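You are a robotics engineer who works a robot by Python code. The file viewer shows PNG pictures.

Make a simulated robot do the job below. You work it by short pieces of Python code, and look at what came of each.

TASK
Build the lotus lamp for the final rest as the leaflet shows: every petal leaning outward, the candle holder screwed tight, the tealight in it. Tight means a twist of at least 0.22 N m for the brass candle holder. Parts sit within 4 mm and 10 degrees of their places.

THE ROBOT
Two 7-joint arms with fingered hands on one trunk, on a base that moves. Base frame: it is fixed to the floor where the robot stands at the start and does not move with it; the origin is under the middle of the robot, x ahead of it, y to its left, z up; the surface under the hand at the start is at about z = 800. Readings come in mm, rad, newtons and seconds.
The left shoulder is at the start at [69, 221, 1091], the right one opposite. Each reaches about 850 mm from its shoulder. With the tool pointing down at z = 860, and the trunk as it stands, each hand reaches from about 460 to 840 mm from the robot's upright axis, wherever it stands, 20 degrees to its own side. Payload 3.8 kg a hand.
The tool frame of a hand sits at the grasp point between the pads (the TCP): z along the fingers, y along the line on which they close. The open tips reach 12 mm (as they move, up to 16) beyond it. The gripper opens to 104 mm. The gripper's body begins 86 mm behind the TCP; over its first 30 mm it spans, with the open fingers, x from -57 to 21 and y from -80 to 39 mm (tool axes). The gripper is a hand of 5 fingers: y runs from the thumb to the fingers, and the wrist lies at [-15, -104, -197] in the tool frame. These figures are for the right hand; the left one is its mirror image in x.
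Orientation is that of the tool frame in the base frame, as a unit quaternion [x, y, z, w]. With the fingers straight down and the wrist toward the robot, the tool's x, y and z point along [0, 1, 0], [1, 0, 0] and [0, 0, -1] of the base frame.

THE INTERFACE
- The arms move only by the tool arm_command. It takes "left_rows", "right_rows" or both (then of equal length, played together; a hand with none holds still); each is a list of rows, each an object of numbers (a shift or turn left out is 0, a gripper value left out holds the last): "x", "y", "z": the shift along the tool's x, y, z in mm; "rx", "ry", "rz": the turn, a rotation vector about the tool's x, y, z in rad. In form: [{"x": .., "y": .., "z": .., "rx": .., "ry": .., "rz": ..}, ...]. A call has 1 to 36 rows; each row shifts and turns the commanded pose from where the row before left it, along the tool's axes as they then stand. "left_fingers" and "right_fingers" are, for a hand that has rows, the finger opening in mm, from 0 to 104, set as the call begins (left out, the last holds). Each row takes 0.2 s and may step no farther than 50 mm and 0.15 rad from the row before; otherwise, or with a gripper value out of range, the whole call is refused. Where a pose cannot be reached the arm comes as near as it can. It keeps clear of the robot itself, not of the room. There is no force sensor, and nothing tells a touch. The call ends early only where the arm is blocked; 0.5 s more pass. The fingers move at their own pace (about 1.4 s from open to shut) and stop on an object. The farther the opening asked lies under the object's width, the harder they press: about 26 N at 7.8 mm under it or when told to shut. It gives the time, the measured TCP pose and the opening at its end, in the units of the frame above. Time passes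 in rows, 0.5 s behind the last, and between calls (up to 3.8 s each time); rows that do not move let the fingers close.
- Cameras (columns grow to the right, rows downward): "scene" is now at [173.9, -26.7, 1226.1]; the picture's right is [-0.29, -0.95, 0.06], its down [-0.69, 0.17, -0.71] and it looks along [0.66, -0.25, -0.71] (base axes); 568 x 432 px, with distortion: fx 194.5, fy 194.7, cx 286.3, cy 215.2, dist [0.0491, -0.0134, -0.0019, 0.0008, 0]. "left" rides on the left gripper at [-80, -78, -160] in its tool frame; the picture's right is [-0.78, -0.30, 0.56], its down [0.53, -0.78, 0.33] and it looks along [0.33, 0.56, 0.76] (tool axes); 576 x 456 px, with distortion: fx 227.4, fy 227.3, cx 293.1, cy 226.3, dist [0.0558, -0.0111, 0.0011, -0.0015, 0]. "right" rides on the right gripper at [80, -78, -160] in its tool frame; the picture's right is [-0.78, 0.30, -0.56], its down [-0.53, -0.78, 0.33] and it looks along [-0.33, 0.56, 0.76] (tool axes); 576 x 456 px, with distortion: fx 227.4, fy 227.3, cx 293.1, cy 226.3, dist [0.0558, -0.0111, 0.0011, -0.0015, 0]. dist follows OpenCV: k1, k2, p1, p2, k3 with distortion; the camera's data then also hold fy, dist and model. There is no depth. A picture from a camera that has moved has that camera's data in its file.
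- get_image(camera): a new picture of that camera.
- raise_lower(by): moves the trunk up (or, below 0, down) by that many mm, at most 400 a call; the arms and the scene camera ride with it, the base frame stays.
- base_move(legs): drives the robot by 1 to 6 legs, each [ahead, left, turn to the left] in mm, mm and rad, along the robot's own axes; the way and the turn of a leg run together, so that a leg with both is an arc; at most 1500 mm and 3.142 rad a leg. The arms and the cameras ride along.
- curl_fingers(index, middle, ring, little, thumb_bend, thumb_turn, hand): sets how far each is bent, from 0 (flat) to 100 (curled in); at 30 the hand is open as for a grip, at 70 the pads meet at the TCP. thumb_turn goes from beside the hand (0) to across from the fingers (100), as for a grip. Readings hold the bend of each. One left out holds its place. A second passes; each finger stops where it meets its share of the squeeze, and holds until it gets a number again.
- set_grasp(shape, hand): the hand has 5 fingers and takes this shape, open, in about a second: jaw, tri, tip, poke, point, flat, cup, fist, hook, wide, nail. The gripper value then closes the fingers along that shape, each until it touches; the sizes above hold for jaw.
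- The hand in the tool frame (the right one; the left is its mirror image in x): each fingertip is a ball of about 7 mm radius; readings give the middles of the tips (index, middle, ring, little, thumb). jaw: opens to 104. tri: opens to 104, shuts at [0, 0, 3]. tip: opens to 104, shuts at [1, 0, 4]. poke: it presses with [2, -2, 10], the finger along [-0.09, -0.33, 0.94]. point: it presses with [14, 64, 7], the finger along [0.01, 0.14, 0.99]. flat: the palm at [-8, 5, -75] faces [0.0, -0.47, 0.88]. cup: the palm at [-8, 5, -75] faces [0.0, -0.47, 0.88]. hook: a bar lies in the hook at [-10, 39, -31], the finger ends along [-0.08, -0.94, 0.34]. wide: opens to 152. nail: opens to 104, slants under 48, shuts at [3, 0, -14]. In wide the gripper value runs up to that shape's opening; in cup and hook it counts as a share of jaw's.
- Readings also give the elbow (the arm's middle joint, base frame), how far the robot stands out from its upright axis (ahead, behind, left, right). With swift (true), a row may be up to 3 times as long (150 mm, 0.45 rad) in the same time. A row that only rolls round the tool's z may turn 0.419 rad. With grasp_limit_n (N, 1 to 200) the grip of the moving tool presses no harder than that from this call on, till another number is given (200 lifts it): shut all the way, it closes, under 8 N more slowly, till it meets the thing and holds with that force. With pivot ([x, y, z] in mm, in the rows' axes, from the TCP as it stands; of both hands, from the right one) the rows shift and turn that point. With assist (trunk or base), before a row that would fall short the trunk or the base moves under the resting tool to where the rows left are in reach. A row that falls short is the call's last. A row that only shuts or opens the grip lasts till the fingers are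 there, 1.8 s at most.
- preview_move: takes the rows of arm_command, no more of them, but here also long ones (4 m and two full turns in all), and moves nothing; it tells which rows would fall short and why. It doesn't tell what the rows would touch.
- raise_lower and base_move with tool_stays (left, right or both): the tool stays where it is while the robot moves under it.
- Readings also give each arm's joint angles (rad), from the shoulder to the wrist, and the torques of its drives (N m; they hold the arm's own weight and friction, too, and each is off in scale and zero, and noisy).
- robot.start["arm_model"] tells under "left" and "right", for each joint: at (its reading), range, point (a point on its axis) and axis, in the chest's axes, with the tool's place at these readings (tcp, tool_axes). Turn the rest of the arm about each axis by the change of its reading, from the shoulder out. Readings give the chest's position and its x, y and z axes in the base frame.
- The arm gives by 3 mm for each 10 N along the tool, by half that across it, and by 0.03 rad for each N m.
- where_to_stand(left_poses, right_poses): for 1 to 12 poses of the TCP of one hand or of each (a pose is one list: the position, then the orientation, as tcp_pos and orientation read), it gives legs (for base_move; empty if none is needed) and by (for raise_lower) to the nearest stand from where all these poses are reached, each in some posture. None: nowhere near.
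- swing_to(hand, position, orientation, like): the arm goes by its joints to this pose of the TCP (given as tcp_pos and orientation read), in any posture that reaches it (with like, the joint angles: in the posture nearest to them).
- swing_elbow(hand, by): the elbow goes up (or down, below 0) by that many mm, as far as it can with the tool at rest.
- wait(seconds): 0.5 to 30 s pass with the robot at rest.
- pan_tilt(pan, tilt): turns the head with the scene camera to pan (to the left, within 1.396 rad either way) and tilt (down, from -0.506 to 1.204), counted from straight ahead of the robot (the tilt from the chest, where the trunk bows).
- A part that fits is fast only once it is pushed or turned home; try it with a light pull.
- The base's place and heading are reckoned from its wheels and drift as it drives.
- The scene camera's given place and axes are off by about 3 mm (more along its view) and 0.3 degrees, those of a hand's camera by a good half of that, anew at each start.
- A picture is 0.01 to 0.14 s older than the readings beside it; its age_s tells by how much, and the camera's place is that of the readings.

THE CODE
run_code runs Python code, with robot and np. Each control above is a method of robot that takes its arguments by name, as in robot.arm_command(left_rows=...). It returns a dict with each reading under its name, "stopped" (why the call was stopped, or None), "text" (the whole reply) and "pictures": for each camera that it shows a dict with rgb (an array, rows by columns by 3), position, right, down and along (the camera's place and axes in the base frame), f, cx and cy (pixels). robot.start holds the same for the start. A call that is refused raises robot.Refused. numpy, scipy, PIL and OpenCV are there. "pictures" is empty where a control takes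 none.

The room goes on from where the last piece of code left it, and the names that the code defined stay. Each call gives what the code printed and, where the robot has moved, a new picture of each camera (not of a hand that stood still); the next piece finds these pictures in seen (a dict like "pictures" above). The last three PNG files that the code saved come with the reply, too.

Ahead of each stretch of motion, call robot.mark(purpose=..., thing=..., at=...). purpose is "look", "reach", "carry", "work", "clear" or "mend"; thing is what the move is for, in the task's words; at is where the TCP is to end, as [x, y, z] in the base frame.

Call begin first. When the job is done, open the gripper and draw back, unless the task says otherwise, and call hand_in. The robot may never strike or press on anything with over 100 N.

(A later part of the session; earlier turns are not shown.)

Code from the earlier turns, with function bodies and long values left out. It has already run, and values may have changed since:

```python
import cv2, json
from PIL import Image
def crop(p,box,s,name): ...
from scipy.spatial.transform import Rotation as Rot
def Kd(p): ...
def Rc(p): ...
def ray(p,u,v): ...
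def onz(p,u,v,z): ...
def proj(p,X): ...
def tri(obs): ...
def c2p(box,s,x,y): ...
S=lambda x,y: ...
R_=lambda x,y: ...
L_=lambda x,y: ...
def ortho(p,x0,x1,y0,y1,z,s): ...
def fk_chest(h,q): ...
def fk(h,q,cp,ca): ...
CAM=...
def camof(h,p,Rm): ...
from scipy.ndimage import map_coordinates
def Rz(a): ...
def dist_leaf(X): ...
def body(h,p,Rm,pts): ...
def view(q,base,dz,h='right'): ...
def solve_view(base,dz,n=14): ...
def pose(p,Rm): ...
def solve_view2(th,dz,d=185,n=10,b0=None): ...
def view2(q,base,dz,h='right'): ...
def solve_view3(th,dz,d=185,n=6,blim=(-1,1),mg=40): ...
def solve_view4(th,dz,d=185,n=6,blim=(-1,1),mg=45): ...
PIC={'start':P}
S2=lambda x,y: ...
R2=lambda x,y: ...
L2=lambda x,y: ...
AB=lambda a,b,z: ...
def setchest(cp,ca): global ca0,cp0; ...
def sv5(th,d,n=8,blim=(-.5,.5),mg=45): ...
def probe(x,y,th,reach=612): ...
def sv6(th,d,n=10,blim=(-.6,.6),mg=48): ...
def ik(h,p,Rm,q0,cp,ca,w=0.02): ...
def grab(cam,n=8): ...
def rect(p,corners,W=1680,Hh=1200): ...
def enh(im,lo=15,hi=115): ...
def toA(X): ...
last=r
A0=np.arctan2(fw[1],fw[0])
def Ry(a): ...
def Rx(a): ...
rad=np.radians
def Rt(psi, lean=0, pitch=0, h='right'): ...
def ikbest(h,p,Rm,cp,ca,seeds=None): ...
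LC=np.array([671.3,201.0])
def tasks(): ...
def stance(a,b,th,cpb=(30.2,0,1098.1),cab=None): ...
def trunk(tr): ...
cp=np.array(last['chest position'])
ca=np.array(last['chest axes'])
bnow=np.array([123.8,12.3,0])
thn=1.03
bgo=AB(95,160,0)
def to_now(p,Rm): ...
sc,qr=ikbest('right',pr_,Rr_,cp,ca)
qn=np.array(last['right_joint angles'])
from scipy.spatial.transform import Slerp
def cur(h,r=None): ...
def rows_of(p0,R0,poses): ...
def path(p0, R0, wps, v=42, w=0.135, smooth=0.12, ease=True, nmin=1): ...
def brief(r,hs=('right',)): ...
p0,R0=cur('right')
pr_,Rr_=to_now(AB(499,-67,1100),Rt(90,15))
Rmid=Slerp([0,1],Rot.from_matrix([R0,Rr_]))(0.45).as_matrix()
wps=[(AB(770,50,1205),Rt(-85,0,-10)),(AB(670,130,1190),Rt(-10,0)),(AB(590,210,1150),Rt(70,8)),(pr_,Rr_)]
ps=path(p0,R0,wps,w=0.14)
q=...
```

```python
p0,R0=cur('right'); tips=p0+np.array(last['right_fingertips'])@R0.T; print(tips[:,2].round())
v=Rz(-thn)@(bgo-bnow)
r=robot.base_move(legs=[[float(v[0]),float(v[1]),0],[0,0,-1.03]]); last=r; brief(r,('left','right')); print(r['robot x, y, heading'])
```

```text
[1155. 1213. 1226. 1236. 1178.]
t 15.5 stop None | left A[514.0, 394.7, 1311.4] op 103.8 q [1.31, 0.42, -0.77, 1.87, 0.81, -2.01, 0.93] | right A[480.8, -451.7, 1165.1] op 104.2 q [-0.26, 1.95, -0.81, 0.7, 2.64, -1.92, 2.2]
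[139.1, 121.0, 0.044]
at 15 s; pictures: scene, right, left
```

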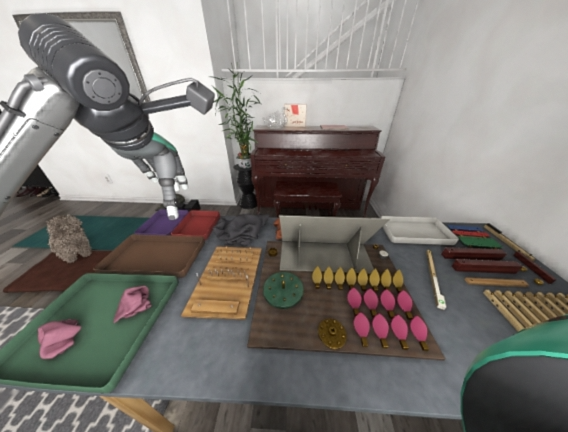

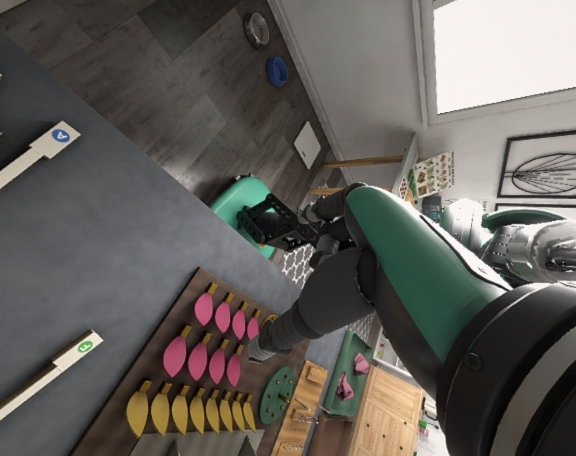

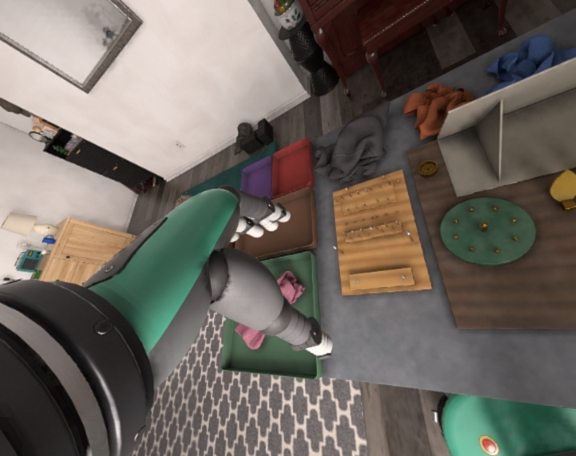

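```python
DB={}
def snap(name,cams=('right','left','scene'),n=6):
    for c in cams:
        p=grab(c,n); p['cam']=c; p['name']=name
        if c!='scene': p['tcp']=cur(c); p['tips']=np.array(last[c+'_fingertips']); p['op']=last[c+'_opening']
        DB[name,c]=p
snap('s1_high')
r=robot.raise_lower(by=-100); last=r; brief(r,('left','right')); print(r['chest position'],r['chest axes'],r['robot x, y, heading'])
snap('s1_low')
cp=np.array(last['chest position']);ca=np.array(last['chest axes'])
pr_,Rr_=AB(520,-67,990),Rt(90,15)
sc,qr=ikbest('right',pr_,Rr_,cp,ca); print(sc,qr.round(2))
qn=np.array(last['right_joint angles'])
for t in np.linspace(0,1,11):
    p,Rm,pts=fk('right',qn+(qr-qn)*t,cp,ca); X,rr=body('right',p,Rm,pts); print(round(t,1),toA(p).round(),(dist_leaf(X)-rr).min().round(),(X[:,2]-rr).min().round(),toA(pts[3]).round())
```

```text
t 17.2 stop None | left A[512.9, 396.5, 1215.3] op 103.8 q [1.4, 0.45, -0.8, 1.92, 0.88, -2.01, 0.99] | right A[480.4, -450.5, 1067.9] op 104.2 q [0.29, 1.86, -0.87, 0.74, 2.25, -2.01, 2.31]
[124.9, 120.2, 1243.8] [[0.9973, 0.0498, -0.0537], [-0.0498, 0.9988, 0.0], [0.0536, 0.0027, 0.9986]] [139.1, 121.0, 0.046]
0.25591262899300427 [-0.57  0.81  0.79  2.26  1.57 -1.43 -1.15]
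0.0 [ 479. -451. 1069.] 364.0 1045.0 [ 304. -305. 1308.]
0.1 [ 510. -375. 1015.] 287.0 982.0 [ 317. -304. 1281.]
0.2 [ 521. -298.  976.] 220.0 929.0 [ 325. -303. 1252.]
0.3 [ 517. -228.  952.] 130.0 891.0 [ 327. -302. 1224.]
0.4 [ 506. -169.  940.] 110.0 870.0 [ 323. -300. 1196.]
0.5 [ 494. -125.  935.] 136.0 865.0 [ 314. -299. 1169.]
0.6 [485. -93. 934.] 150.0 867.0 [ 298. -297. 1144.]
0.7 [485. -71. 938.] 174.0 887.0 [ 278. -295. 1122.]
0.8 [492. -60. 947.] 206.0 922.0 [ 253. -292. 1103.]
0.9 [505. -58. 963.] 237.0 951.0 [ 224. -288. 1089.]
1.0 [520. -67. 990.] 251.0 978.0 [ 192. -283. 1079.]
at 17 s; pictures: scene, right, left
```

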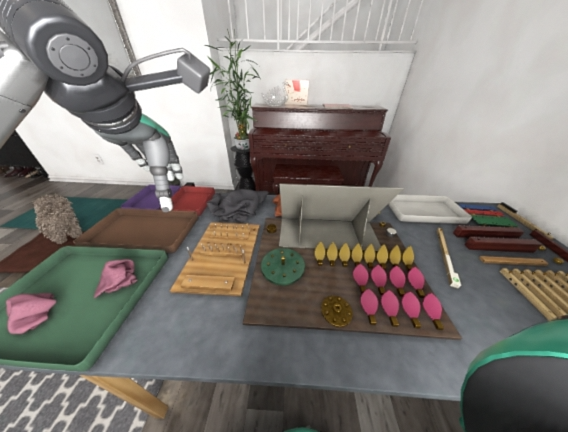

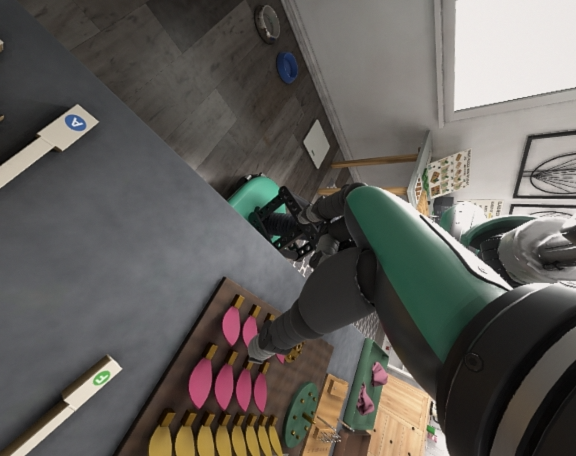

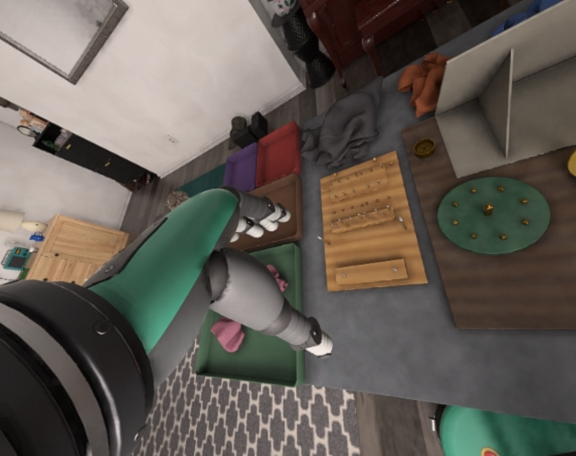

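```python
def show(p,X,half=60,s=5,pts=None,lines=None,gain=1.0):
    c=proj(p,np.array(X,float)) if len(X)==3 else np.array(X,float); x0=int(round(c[0]-half)); y0=int(round(c[1]-half))
    src=np.clip(p.get('avg',p['rgb'])*gain,0,255).astype(np.uint8)
    im=np.array(Image.fromarray(src).crop((x0,y0,x0+2*half,y0+2*half)).resize((2*half*s,2*half*s),Image.BICUBIC))
    f=lambda uv:tuple(int(round(v*16)) for v in ((np.array(uv)-[x0,y0]+.5)*s-.5))
    if pts is not None:
        for uv in proj(p,np.array(pts,float)): cv2.circle(im,f(uv),2*16,(255,0,0),-1,cv2.LINE_AA,4)
    for L in (lines or []):
        uv=proj(p,np.array(L,float))
        for i in range(len(uv)-1): cv2.line(im,f(uv[i]),f(uv[i+1]),(0,255,255),1,cv2.LINE_AA,4)
    cv2.putText(im,f"{x0},{y0} x{s}",(4,14),cv2.FONT_HERSHEY_SIMPLEX,.45,(255,255,255),1)
    return im
def save(ims,name,cols=None):
    cols=cols or len(ims); h=max(i.shape[0] for i in ims); w=max(i.shape[1] for i in ims); rows=-(-len(ims)//cols)
    W=np.zeros((h*rows,w*cols,3),np.uint8)
    for k,i in enumerate(ims): W[k//cols*h:k//cols*h+i.shape[0],k%cols*w:k%cols*w+i.shape[1]]=i
    Image.fromarray(W).save(name)
def pegs(c,ph0,R=52.7,z=836): return np.array([AB(c[0]+R*np.cos(rad(ph0+45*k)),c[1]+R*np.sin(rad(ph0+45*k)),z) for k in range(8)])
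pg=pegs(LC,8.1)
save([show(DB[n,c],AB(*LC,836),h,s,pts=pg,gain=1.3) for n,c,h,s in [('s1_high','left',60,5),('s1_low','left',60,5),('s1_low','scene',30,10),('s1_high','right',50,6)]],'a.png',2)
```

```text
at 17 s; pictures: a.png
```

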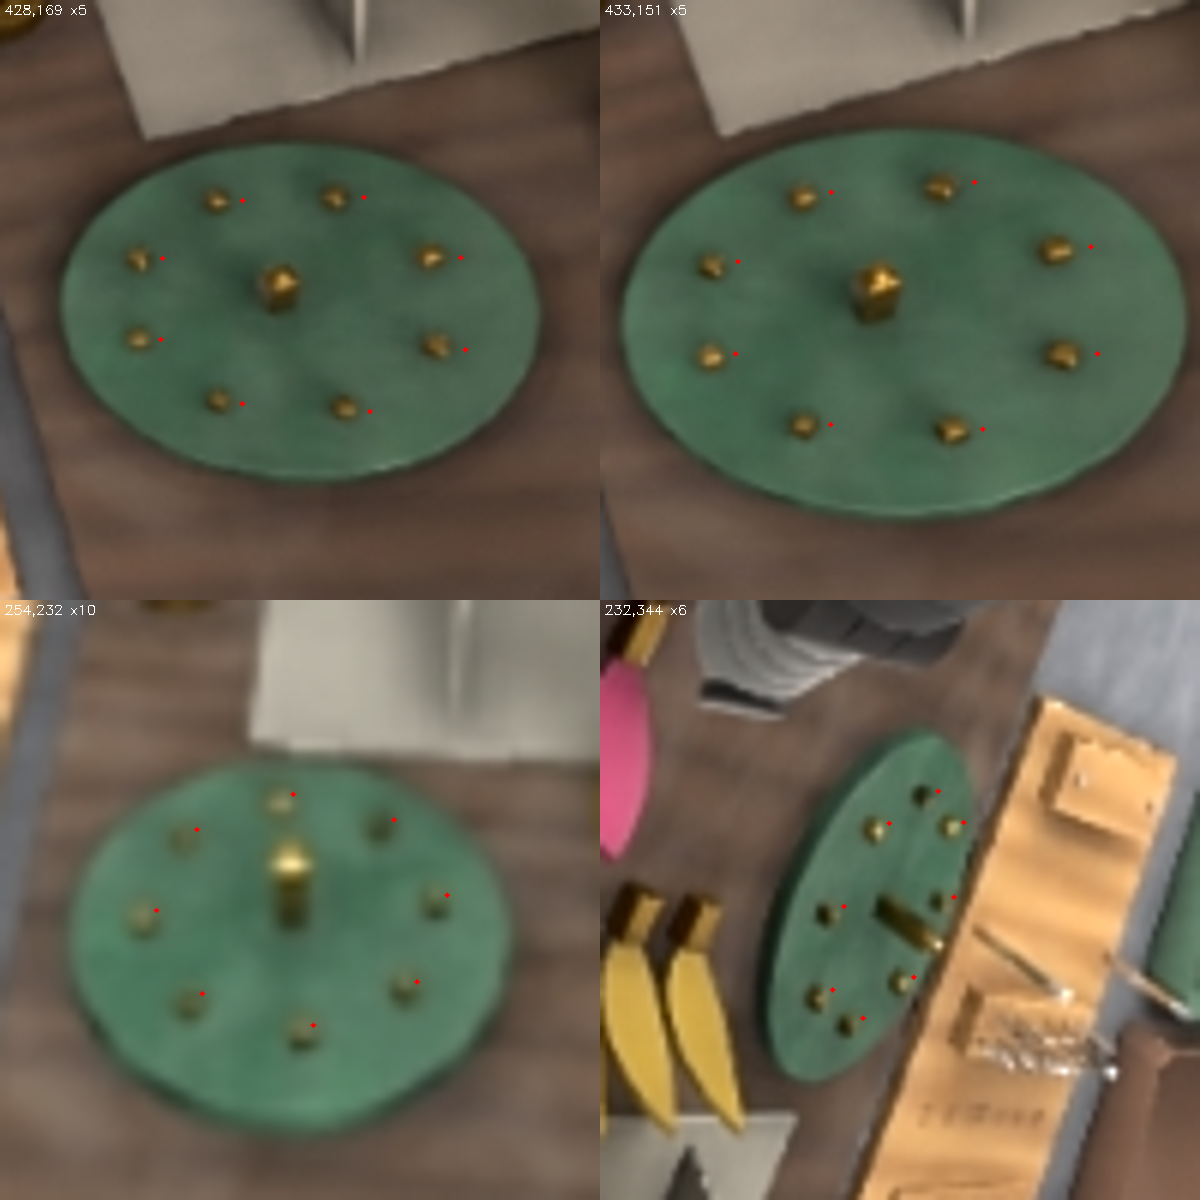

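```python
def left_obs(cam_ab,zc,psi,pitch,lean=0):
    Rm=Rt(psi,lean,pitch,'left'); p=AB(*cam_ab,zc)-Rm@CAM['left'][0]; c=camof('left',p,Rm)
    X=AB(*LC,835); uv=proj(c,np.array([X,X+[0,0,1],X+np.cross([0,0,1],(X-c['position']))/np.linalg.norm((X-c['position'])[:2])]))
    sc,q=ikbest('left',p,Rm,cp,ca,seeds=[last['left_joint angles']])
    print(cam_ab,zc,psi,pitch,lean,'tcp',toA(p).round(),'uv',uv[0].round(),'res',np.linalg.norm(uv[1:]-uv[0],axis=1).round(2),'rim',proj(c,pegs(LC,0,95,830)).round().min(0),proj(c,pegs(LC,0,95,830)).round().max(0),round(sc,2),q.round(2))
    return p,Rm
for a in [((425,385),975,-20,25),((425,385),975,-5,30),((425,385),975,10,35),((440,380),970,0,35,10),((440,380),970,15,40,10),((440,380),960,25,45,10),((440,380),960,20,50,0)]: left_obs(*a)
```

```text
(425, 385) 975 -20 25 0 tcp [582. 413. 863.] uv [417. 122.] res [0.78 1.05] rim [348.  65.] [534. 181.] 0.87 [ 0.85  0.79 -1.28  1.64  0.6  -0.27  0.46]
(425, 385) 975 -5 30 0 tcp [579. 452. 875.] uv [526.  95.] res [0.98 1.67] rim [-10000. -10000.] [678. 166.] 0.77 [ 0.73  0.84 -1.19  1.75 -0.11 -0.43  1.18]
(425, 385) 975 10 35 0 tcp [564. 491. 889.] uv [717.  55.] res [1.42 2.64] rim [-10000. -10000.] [681. 149.] 0.67 [ 0.5   0.83 -0.97  1.84 -0.4  -0.65  1.38]
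(440, 380) 970 0 35 10 tcp [596. 474. 899.] uv [628.  34.] res [1.29 2.62] rim [-10000. -10000.] [631. 146.] 0.75 [ 0.49  0.71 -0.86  1.76 -0.21 -0.52  0.89]
(440, 380) 970 15 40 10 tcp [573. 510. 913.] uv [-10000. -10000.] res [0. 0.] rim [-10000. -10000.] [639. 105.] 0.67 [ 0.57  0.82 -1.05  1.85 -0.53 -0.82  1.36]
(440, 380) 960 25 45 10 tcp [555. 532. 917.] uv [-10000. -10000.] res [0. 0.] rim [-10000. -10000.] [-10000. -10000.] 0.65 [ 0.56  0.82 -1.1   1.87 -0.69 -1.02  1.51]
(440, 380) 960 20 50 0 tcp [575. 514. 917.] uv [-10000. -10000.] res [0. 0.] rim [-10000. -10000.] [731. 182.] 0.73 [ 0.5   0.78 -1.04  1.79 -0.88 -0.85  1.77]
at 17 s; pictures: none, as the robot has not moved
```

```python
CMD={}
def plan(right=None,left=None,fromcmd=False,**kw):
    W={h:w for h,w in (('right',right),('left',left)) if w}
    S0={h:(CMD[h] if fromcmd and h in CMD else cur(h)) for h in W}
    n=max(len(path(*S0[h],W[h],**kw)) for h in W); kw=dict(kw); kw['nmin']=n
    PS={h:path(*S0[h],W[h],**kw) for h in W}
    return {h+'_rows':rows_of(*S0[h],PS[h]) for h in W},PS
def go(right=None,left=None,rf=None,lfi=None,fromcmd=False,check=True,limit=None,hold=0,**kw):
    global last
    A,PS=plan(right,left,fromcmd,**kw)
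    for k in A: A[k]=A[k]+[{}]*hold
    n=len(next(iter(A.values())))
    if check and n<=36:
        t=robot.preview_move(**A)['text']
        if 'fall short' in t and 'would fall short' in t: print('PREVIEW',t); raise RuntimeError('short')
    for i in range(0,n,36):
        B={k:v[i:i+36] for k,v in A.items()}
        if rf is not None and right: B['right_fingers']=rf
        if lfi is not None and left: B['left_fingers']=lfi
        if limit is not None: B['grasp_limit_n']=limit
        last=robot.arm_command(**B)
        if last['stopped']: break
    for h in PS: CMD[h]=PS[h][-1]
    brief(last,tuple(PS))
    for h in PS:
        p,Rm=cur(h); print('   err',h,toA(p-CMD[h][0]).round(1),np.degrees(Rot.from_matrix(CMD[h][1].T@Rm).as_rotvec()).round(2))
    return last
pLo,RLo=left_obs((425,385),992,-17,25)
wr=[(AB(499,-248,935),Rt(-90,15))]; wl=[(pLo,RLo)]
A,PS=plan(wr,wl); print(len(PS['right'])); print(robot.preview_move(**A)['text'])
q=np.array(last['right_joint angles'])
for p,Rm in PS['right'][::3]:
    q,e=ik('right',p,Rm,q,cp,ca); X,rr=body('right',*fk('right',q,cp,ca)); print(toA(p).round(),(dist_leaf(X)-rr).min().round(),(X[:,2]-rr).min().round(),q.round(2),round(e,1))
```

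```text
(425, 385) 992 -17 25 0 tcp [581. 421. 880.] uv [437. 125.] res [0.76 1.1 ] rim [364.  68.] [563. 184.] 0.81 [ 0.85  0.82 -1.26  1.7   0.49 -0.34  0.6 ]
14
every row is in reach
left fingertips at the last pose, as now bent (base frame): [[724.0, 184.0, 900.0], [734.0, 197.0, 899.0], [744.0, 211.0, 903.0], [743.0, 230.0, 919.0], [640.0, 250.0, 851.0]]
right fingertips at the last pose, as now bent (base frame): [[379.0, -447.0, 933.0], [401.0, -390.0, 983.0], [390.0, -381.0, 995.0], [381.0, -378.0, 1004.0], [415.0, -334.0, 933.0]]
[ 481. -443. 1063.] 355.0 1039.0 [ 0.3   1.89 -0.89  0.83  2.25 -1.96  2.31] 0.0
[ 485. -395. 1031.] 310.0 1009.0 [ 0.33  2.   -0.92  1.27  2.11 -1.75  2.26] 0.0
[ 490. -347. 1000.] 241.0 980.0 [ 0.32  2.03 -0.86  1.59  1.89 -1.61  2.26] 0.0
[ 494. -299.  968.] 167.0 952.0 [ 0.26  2.   -0.77  1.85  1.63 -1.55  2.28] 0.0
[ 499. -253.  938.] 157.0 926.0 [ 0.18  1.9  -0.67  2.04  1.33 -1.57  2.3 ] 0.0
at 17 s; pictures: scene
```

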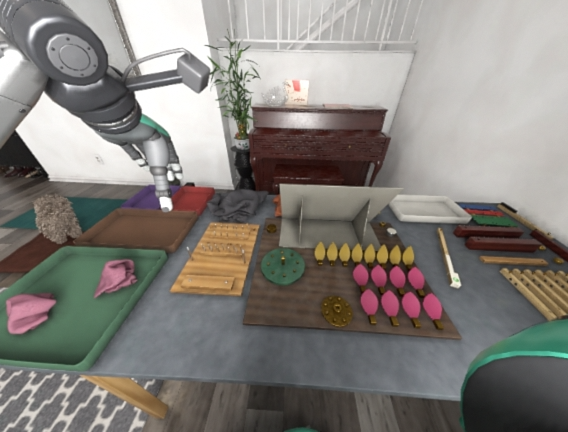

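```python
robot.mark(purpose="reach",thing="pink petal",at=AB(499,-248,817).tolist())
go(wr,wl,rf=34,lfi=15); print(last['right_fingertips'],last['right_bend'])
snap('p1_pre')
```

```text
t 20.5 stop None | right A[499.6, -247.3, 934.2] op 33.1 q [0.11, 1.91, -0.62, 2.06, 1.32, -1.55, 2.31] | left A[579.5, 422.9, 878.6] op 14.0 q [0.77, 0.81, -1.16, 1.72, 0.52, -0.37, 0.51] left joints allow a turn about the tool's z of: [0.175, -2.618] right joints allow a turn about the tool's z of: [0.524, -1.396]
   err right [ 0.6  0.7 -0.8] [ 0.04 -0.02 -0.11]
   err left [-1.2  1.8 -1.4] [ 0.26  0.33 -0.15]
[[0.2, 24.1, 3.8], [-8.8, -4.5, -48.2], [-24.9, -7.0, -54.4], [-35.5, -7.5, -61.3], [0.1, -24.9, 2.9]] [57.0, 93.0, 95.0, 96.0, 58.0, 100.0]
at 20 s; pictures: scene, right, left
```

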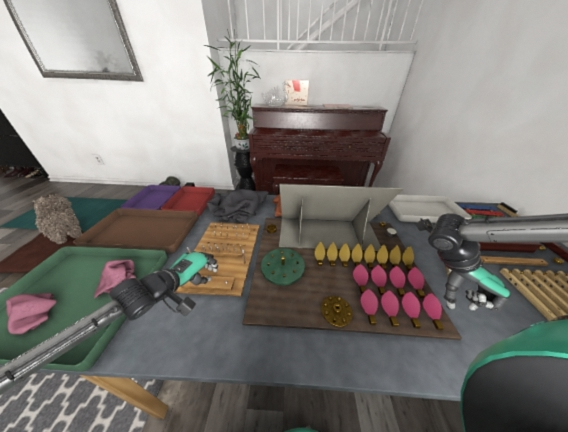

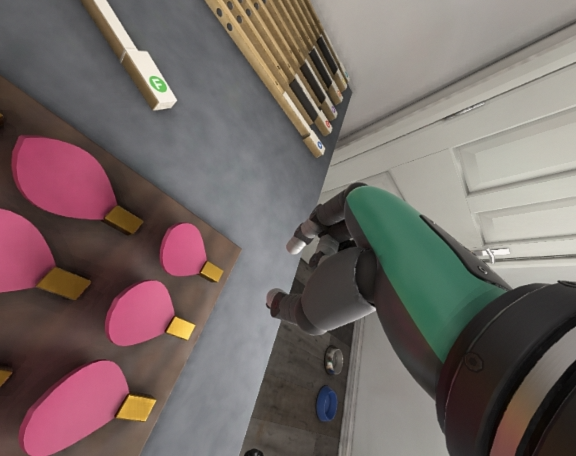

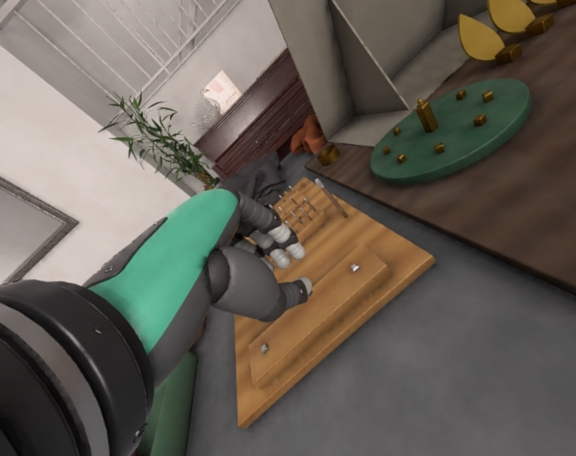

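```python
p=DB['p1_pre','right']
Image.fromarray(p['rgb']).crop((0,120,260,456)).resize((260*4,336*4),Image.BICUBIC).save('a.png')
p=DB['p1_pre','left']
Image.fromarray(np.clip(p['avg']*1.5,0,255).astype(np.uint8)).crop((360,0,576,195)).resize((216*6,195*6),Image.BICUBIC).save('b.png')
```

```text
at 20 s; pictures: a.png, b.png
```

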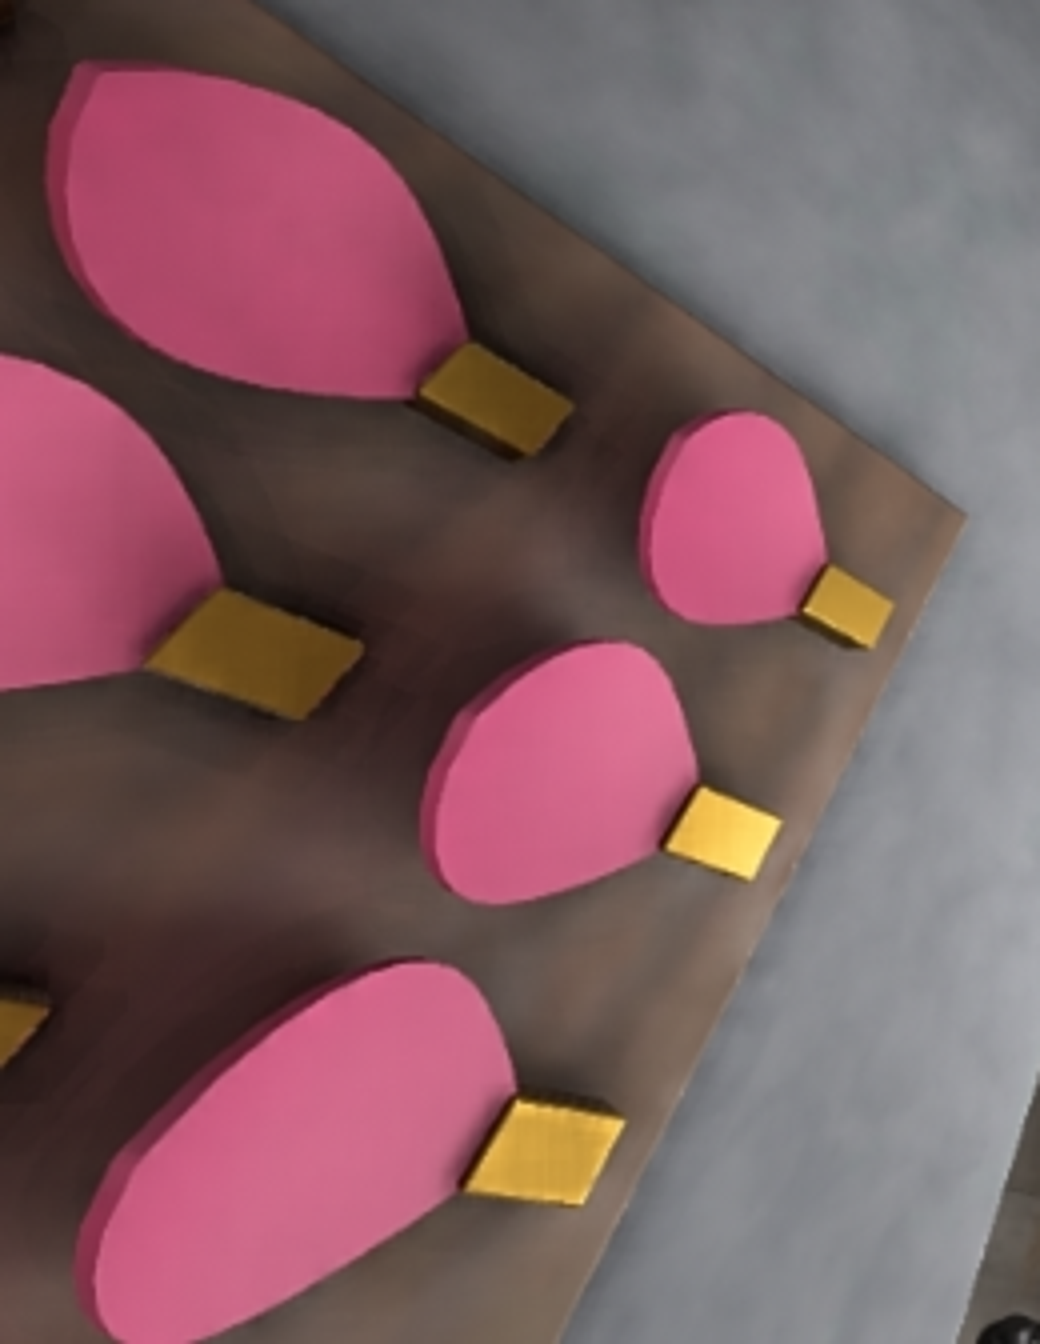

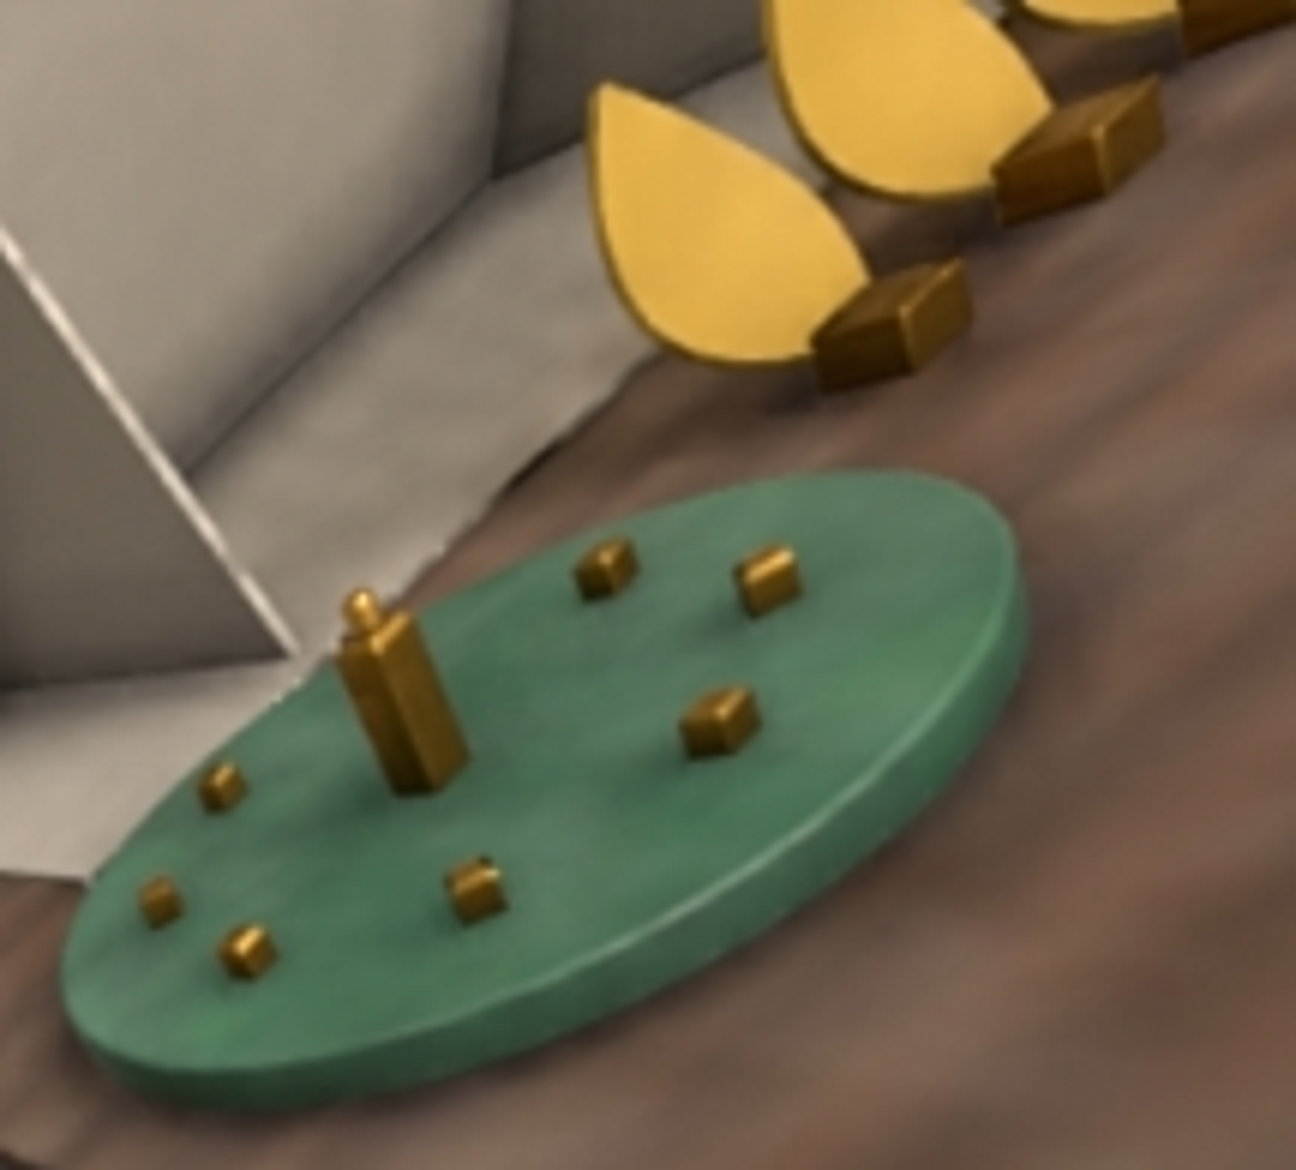

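```python
for nm in ['start','high']:
    for c,p in PIC[nm].items():
        p=dict(p); p['avg']=p['rgb'].astype(np.float32); p['cam']=c; p['name']=nm; p['stance']='s0'; DB[nm,c]=p
for k,p in DB.items(): p.setdefault('stance','s1')
STANCE='s1'
def snap(name,cams=('right','left'),n=6):
    for c in cams:
        p=grab(c,n); p['cam']=c; p['name']=name; p['stance']=STANCE; p['last']={k:v for k,v in last.items() if k not in('pictures','text')}
        if c!='scene': p['tcp']=cur(c); p['tips']=np.array(last[c+'_fingertips']); p['op']=last[c+'_opening']
        DB[name,c]=p
MOUNT={c:np.zeros(6) for c in ['right','left','scene']}; DRIFT={'s0':np.zeros(3),'s1':np.zeros(3)}; VOFF={}
def cal(p,M=None,D=None,V=None):
    m=(M or MOUNT)[p['cam']]+(VOFF if V is None else V).get((p['name'],p['cam']),0); d=(D or DRIFT).get(p['stance'],np.zeros(3))
    R0=Rc(p); pos=np.array(p['position'])+R0@m[:3]; R1=R0@Rot.from_rotvec(m[3:]/1000).as_matrix()
    Z=Rz(d[2]/1000); o=AB(600,0,0); pos=Z@(pos-o)+o+[d[0],d[1],0]; R1=Z@R1
    q=dict(p); q.update(position=pos,right=R1[:,0],down=R1[:,1],along=R1[:,2],R=R1); return q
_Rc=Rc
def Rc(p): return p['R'] if 'R' in p else _Rc(p)
def T_(a,b,z,yaw,pitch=0,roll=0): return AB(a,b,z),Rz(A0+rad(yaw))@Ry(rad(pitch))@Rx(rad(roll))
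def tf(T,X): return np.asarray(X,float)@T[1].T+T[0]
def box(x0,x1,y0,y1,z0,z1,g=''):
    V=np.array([[x,y,z] for x in(x0,x1) for y in(y0,y1) for z in(z0,z1)],float)
    F=[(0,1,3,2),(4,6,7,5),(0,4,5,1),(2,3,7,6),(0,2,6,4),(1,5,7,3)]
    return [(g+str(i),V[list(f)]) for i,f in enumerate(F)]
def cyl(r,z0,z1,g='',n=48,ns=8,r1=None):
    t=np.linspace(0,2*np.pi,n+1); c=np.c_[np.cos(t),np.sin(t)]; r1=r if r1 is None else r1
    F=[(g+'top',np.c_[r1*c[:-1],np.full(n,z1)])]
    for i in range(n): F.append((g+'s%d'%(i*ns//n),np.array([[*r*c[i],z0],[*r*c[i+1],z0],[*r1*c[i+1],z1],[*r1*c[i],z1]])))
    return F
def place(T,F): return [(g,tf(T,V)) for g,V in F]
SSF=4; BLUR={'right':0.55,'left':0.75,'scene':0.7}
def render(c,F,roi,off=(0,0),sort=False):
    x0,y0,x1,y1=roi; W=(x1-x0)*SSF; Hh=(y1-y0)*SSF; lab=np.zeros((Hh,W),np.uint8); ids={}
    allv=np.vstack([V for g,V in F]); UV=(proj(c,allv)+off-[x0,y0]+.5)*SSF-.5; UVi=np.round(UV*16).astype(np.int32); k=0; L=[]
    for g,V in F:
        u=UV[k:k+len(V)]; ui=UVi[k:k+len(V)]; k+=len(V); i=ids.setdefault(g,len(ids)+1)
        ar=np.dot(u[:-1,0],u[1:,1])-np.dot(u[1:,0],u[:-1,1])+u[-1,0]*u[0,1]-u[0,0]*u[-1,1]
        if ar<0 and u.min()>-3000: L.append((np.linalg.norm(V.mean(0)-c['position']) if sort else 0,i,ui))
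    if sort: L.sort(key=lambda t:-t[0])
    for d,i,ui in L: cv2.fillPoly(lab,[ui],i,cv2.LINE_8,4)
    return lab,ids
def cover(lab,ids,blur):
    Hh,W=lab.shape; C=[]
    for g,i in ids.items():
        m=cv2.resize((lab==i).astype(np.float32),(W//SSF,Hh//SSF),interpolation=cv2.INTER_AREA)
        C.append(cv2.GaussianBlur(m,(0,0),blur))
    return np.stack(C,-1)
def roi_of(c,F,m=4):
    uv=proj(c,np.vstack([V for g,V in F])); Hh,W=c['avg'].shape[:2]
    return (max(int(uv[:,0].min()-m),0),max(int(uv[:,1].min()-m),0),min(int(uv[:,0].max()+m+2),W),min(int(uv[:,1].max()+m+2),Hh))
def photo(c,F,roi,off=(0,0),sort=False,wt=None,ret=False):
    lab,ids=render(c,F,roi,off,sort); C=cover(lab,ids,BLUR[c['cam']]); I=c['avg'][roi[1]:roi[3],roi[0]:roi[2]].reshape(-1,3)
    Hh,W=C.shape[:2]; y,x=np.mgrid[0:Hh,0:W]; x=x/W-.5; y=y/Hh-.5; bg=1-C.sum(-1)
    A=np.dstack([C,bg,bg*x,bg*y,bg*x*x,bg*y*y,bg*x*y]).reshape(Hh*W,-1)
    w=np.ones(Hh*W) if wt is None else wt.ravel()
    Aw=A*w[:,None]; co=np.linalg.solve(Aw.T@Aw+1e-3*np.eye(A.shape[1]),Aw.T@(I*w[:,None])); res=(A@co-I)*w[:,None]
    return (res.ravel(),(A@co).reshape(Hh,W,3),I.reshape(Hh,W,3)) if ret else res.ravel()
def gn(f,x0,h,it=8,prior=None,verbose=False):
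    x=np.array(x0,float); h=np.array(h,float)*np.ones(len(x)); r=f(x); e=r@r
    for k in range(it):
        J=np.stack([(f(x+np.eye(len(x))[i]*h[i])-f(x-np.eye(len(x))[i]*h[i]))/2 for i in range(len(x))],1)
        Hs=J.T@J; d=-np.linalg.solve(Hs+1e-6*np.trace(Hs)/len(x)*np.eye(len(x))+1e-9*np.eye(len(x)),J.T@r); d/=max(1,np.abs(d).max()/4); ok=False
        for al in (1.3,0.7,0.3):
            r2=f(x+al*d*h)
            if r2@r2<e: x=x+al*d*h; r=r2; e=r@r; ok=True; break
        if not ok or np.abs(d).max()<0.08: break
    return x,np.sqrt(e/len(r))
def fit2d(c,F,off0=(0,0),m=4,search=0,sort=False):
    off=np.array(off0,float)
    if search:
        ro=roi_of(c,F,m+search); ro=(max(ro[0]+int(off[0]),0),max(ro[1]+int(off[1]),0),min(ro[2]+int(off[0]),c['avg'].shape[1]),min(ro[3]+int(off[1]),c['avg'].shape[0]))
        best=min(((np.sum(photo(c,F,ro,off+[i,j],sort)**2),i,j) for i in range(-search,search+1) for j in range(-search,search+1))); off=off+best[1:]
    ro=roi_of(c,F,m); o=np.round(off).astype(int); ro=(max(ro[0]+o[0],0),max(ro[1]+o[1],0),min(ro[2]+o[0],c['avg'].shape[1]),min(ro[3]+o[1],c['avg'].shape[0]))
    x,e=gn(lambda x:photo(c,F,ro,x,sort),off,0.4); return x,e,ro
BASE=dict(a=671.,b=205.,z=826.,yaw=8.1,R=52.7,pw=6.5,ph=6.5)
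def pegT(B,k): ph=B['yaw']+45*k; return T_(B['a']+B['R']*np.cos(rad(ph)),B['b']+B['R']*np.sin(rad(ph)),B['z'],ph)
def pegF(B,k): w=B['pw']/2; return place(pegT(B,k),box(-w,w,-w,w,0,B['ph']))
def wire(F): return [np.vstack([V,V[:1]]) for g,V in F]
c=cal(DB['p1_pre','left']); print([toA(onz(c,*c2p((360,0),6,*q),829)).round(1).tolist() for q in [(222,787),(160,902),(247,952),(476,890),(720,723),(767,580),(606,570)]])
c=cal(DB['p1_pre','right'])
for q in [[(470,342),(575,406),(530,457),(418,397)],[(829,564),(893,605),(872,647),(803,608)],[(702,785),(782,822),(752,880),(665,848)],[(518,1098),(626,1120),(583,1206),(464,1188)],[(226,587),(364,643),(300,720),(145,665)]]:
    X=np.array([toA(onz(c,*c2p((0,120),4,*u),822)) for u in q]); print(X.mean(0).round(1),np.linalg.norm(X-np.roll(X,-1,0),axis=1).round(1))
```

```text
[[738.0, 209.1, 829.0], [716.5, 245.1, 829.0], [675.8, 254.5, 829.0], [640.3, 233.0, 829.0], [630.3, 192.9, 829.0], [652.3, 157.2, 829.0], [692.5, 147.8, 829.0]]
[ 604.1 -245.4  822. ] [23.3 15.  22.8 15.5]
[ 508.2 -247.2  822. ] [23.2 13.2 23.5 13.7]
[ 506.7 -186.4  822. ] [23.2 13.5 23.3 14.2]
[ 505.6 -125.6  822. ] [23.2 14.  23.8 13.9]
[ 603.3 -184.9  822. ] [22.4 15.2 23.1 15.2]
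at 20 s; pictures: none, as the robot has not moved
```

```python
ZB=810.
PF=dict(L=24.,W=14.,H=12.); YF=dict(L=16.,W=14.,H=12.)
PINK=[[a,b,0.] for a in (506,603) for b in (-65,-125.5,-186,-246.5)]
def footF(T,D): return place(T,box(-D['L']/2,D['L']/2,-D['W']/2,D['W']/2,0,D['H'],'f'))
BASE.update(a=677,b=203,z=828)
DRIFT['s0']=np.r_[(AB(6,2,0))[:2],0]
OBS=[]; ims=[]
views=[('start','right'),('start','left'),('high','right'),('high','left'),('s1_high','left'),('s1_low','left'),('p1_pre','left'),('s1_high','right'),('s1_low','right'),('start','scene'),('s1_low','scene')]
for key in views:
    c=cal(DB[key]); allF=sum([[(f'{k}_'+g,V) for g,V in pegF(BASE,k)] for k in range(8)],[])
    # coarse shift by yellowness
    I=c['avg']; Y=cv2.GaussianBlur(((I[...,0]-I[...,1])/(I.sum(-1)+30)).astype(np.float32),(0,0),0.8); Y=Y-cv2.GaussianBlur(Y,(0,0),2.5)
    uv=proj(c,np.array([tf(pegT(BASE,k),[0,0,3]) for k in range(8)]))
    sc=[(np.sort(map_coordinates(Y,[uv[:,1]+j,uv[:,0]+i],order=1))[:6].sum(),i,j) for i in np.arange(-9,9.1,.5) for j in np.arange(-9,9.1,.5)]; o=np.array(max(sc)[1:])
    offs=[]
    for k in range(8):
        if key==('p1_pre','left') and k==7: continue
        x,e,ro=fit2d(c,pegF(BASE,k),o,m=3); offs.append((k,x,e))
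    med=np.median([x for k,x,e in offs],0)
    for k,x,e in offs:
        if np.linalg.norm(x-med)<1.5: OBS.append((key,'peg',k,uv[k]+x))
    print(key,o,med.round(2),[(k,np.round(x-med,1).tolist()) for k,x,e in offs])
```

```text
('start', 'right') [-0.5 -1. ] [-0.54 -0.78] [(0, [-0.0, -0.4]), (1, [0.0, -0.3]), (2, [-0.5, -0.5]), (3, [-0.2, 0.1]), (4, [-0.2, 0.1]), (5, [0.5, 0.3]), (6, [0.2, 0.2]), (7, [0.5, -0.1])]
('start', 'left') [-0.5 -2. ] [-0.15 -1.82] [(0, [0.0, 0.3]), (1, [-0.1, -0.1]), (2, [-0.1, 0.7]), (3, [0.1, -0.3]), (4, [0.0, 0.1]), (5, [-0.0, -0.5]), (6, [0.2, 0.3]), (7, [-0.3, -0.2])]
('high', 'right') [-0.5 -1. ] [-0.52 -0.66] [(0, [-0.1, -0.2]), (1, [0.1, -0.1]), (2, [-0.4, -0.4]), (3, [-0.4, 0.2]), (4, [0.0, -0.1]), (5, [0.4, 0.1]), (6, [-0.0, 0.1]), (7, [0.6, 0.1])]
('high', 'left') [-1.5 -1.5] [-1.19 -1.34] [(0, [0.2, 0.4]), (1, [-0.0, 0.1]), (2, [-0.2, 0.1]), (3, [0.3, -0.4]), (4, [-0.1, -0.3]), (5, [0.0, -0.6]), (6, [0.1, 0.4]), (7, [-0.2, -0.1])]
('s1_high', 'left') [-3.  1.] [-3.05  1.01] [(0, [-0.1, 0.8]), (1, [-1.1, 0.4]), (2, [0.0, -0.6]), (3, [0.0, -0.0]), (4, [0.3, -0.8]), (5, [-0.0, 0.0]), (6, [-0.4, 1.0]), (7, [0.8, -0.6])]
('s1_low', 'left') [-3.5  2. ] [-3.31  2.34] [(0, [0.2, 0.4]), (1, [-0.6, -0.4]), (2, [-0.0, -1.3]), (3, [0.3, -0.1]), (4, [0.4, 0.2]), (5, [0.0, 0.1]), (6, [-0.2, -0.3]), (7, [-1.0, 0.1])]
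('p1_pre', 'left') [-1.5  0. ] [-2.68  0.76] [(0, [-0.1, 0.2]), (1, [0.0, 0.4]), (2, [0.9, 0.0]), (3, [0.7, -0.0]), (4, [0.0, -0.2]), (5, [-0.0, -0.2]), (6, [-0.8, 0.3])]
('s1_high', 'right') [-0.5  0. ] [-0.97 -0.32] [(0, [-0.3, 0.5]), (1, [0.2, -0.4]), (2, [0.4, -0.2]), (3, [0.0, -0.5]), (4, [0.3, 0.1]), (5, [-0.0, -0.1]), (6, [-0.1, 0.4]), (7, [-0.1, 0.1])]
('s1_low', 'right') [ 0. -1.] [-0.33 -1.45] [(0, [-0.3, 0.2]), (1, [0.2, -0.5]), (2, [0.2, -0.1]), (3, [0.1, -0.3]), (4, [0.1, 0.3]), (5, [-0.1, -0.0]), (6, [-0.2, 0.5]), (7, [-0.1, 0.0])]
('start', 'scene') [0.5 0. ] [0.78 0.3 ] [(0, [-0.3, 0.4]), (1, [-0.2, -0.4]), (2, [-0.2, 0.2]), (3, [-0.0, -0.3]), (4, [0.0, 0.4]), (5, [0.2, -0.3]), (6, [0.0, 0.3]), (7, [0.1, -0.2])]
('s1_low', 'scene') [-0.5  1.5] [-0.91  1.46] [(0, [0.1, 0.6]), (1, [-0.1, -0.1]), (2, [-0.1, 0.3]), (3, [-0.1, 0.3]), (4, [0.4, 0.0]), (5, [0.6, -0.2]), (6, [0.4, -0.0]), (7, [-0.1, -0.5])]
at 20 s; pictures: none, as the robot has not moved
```

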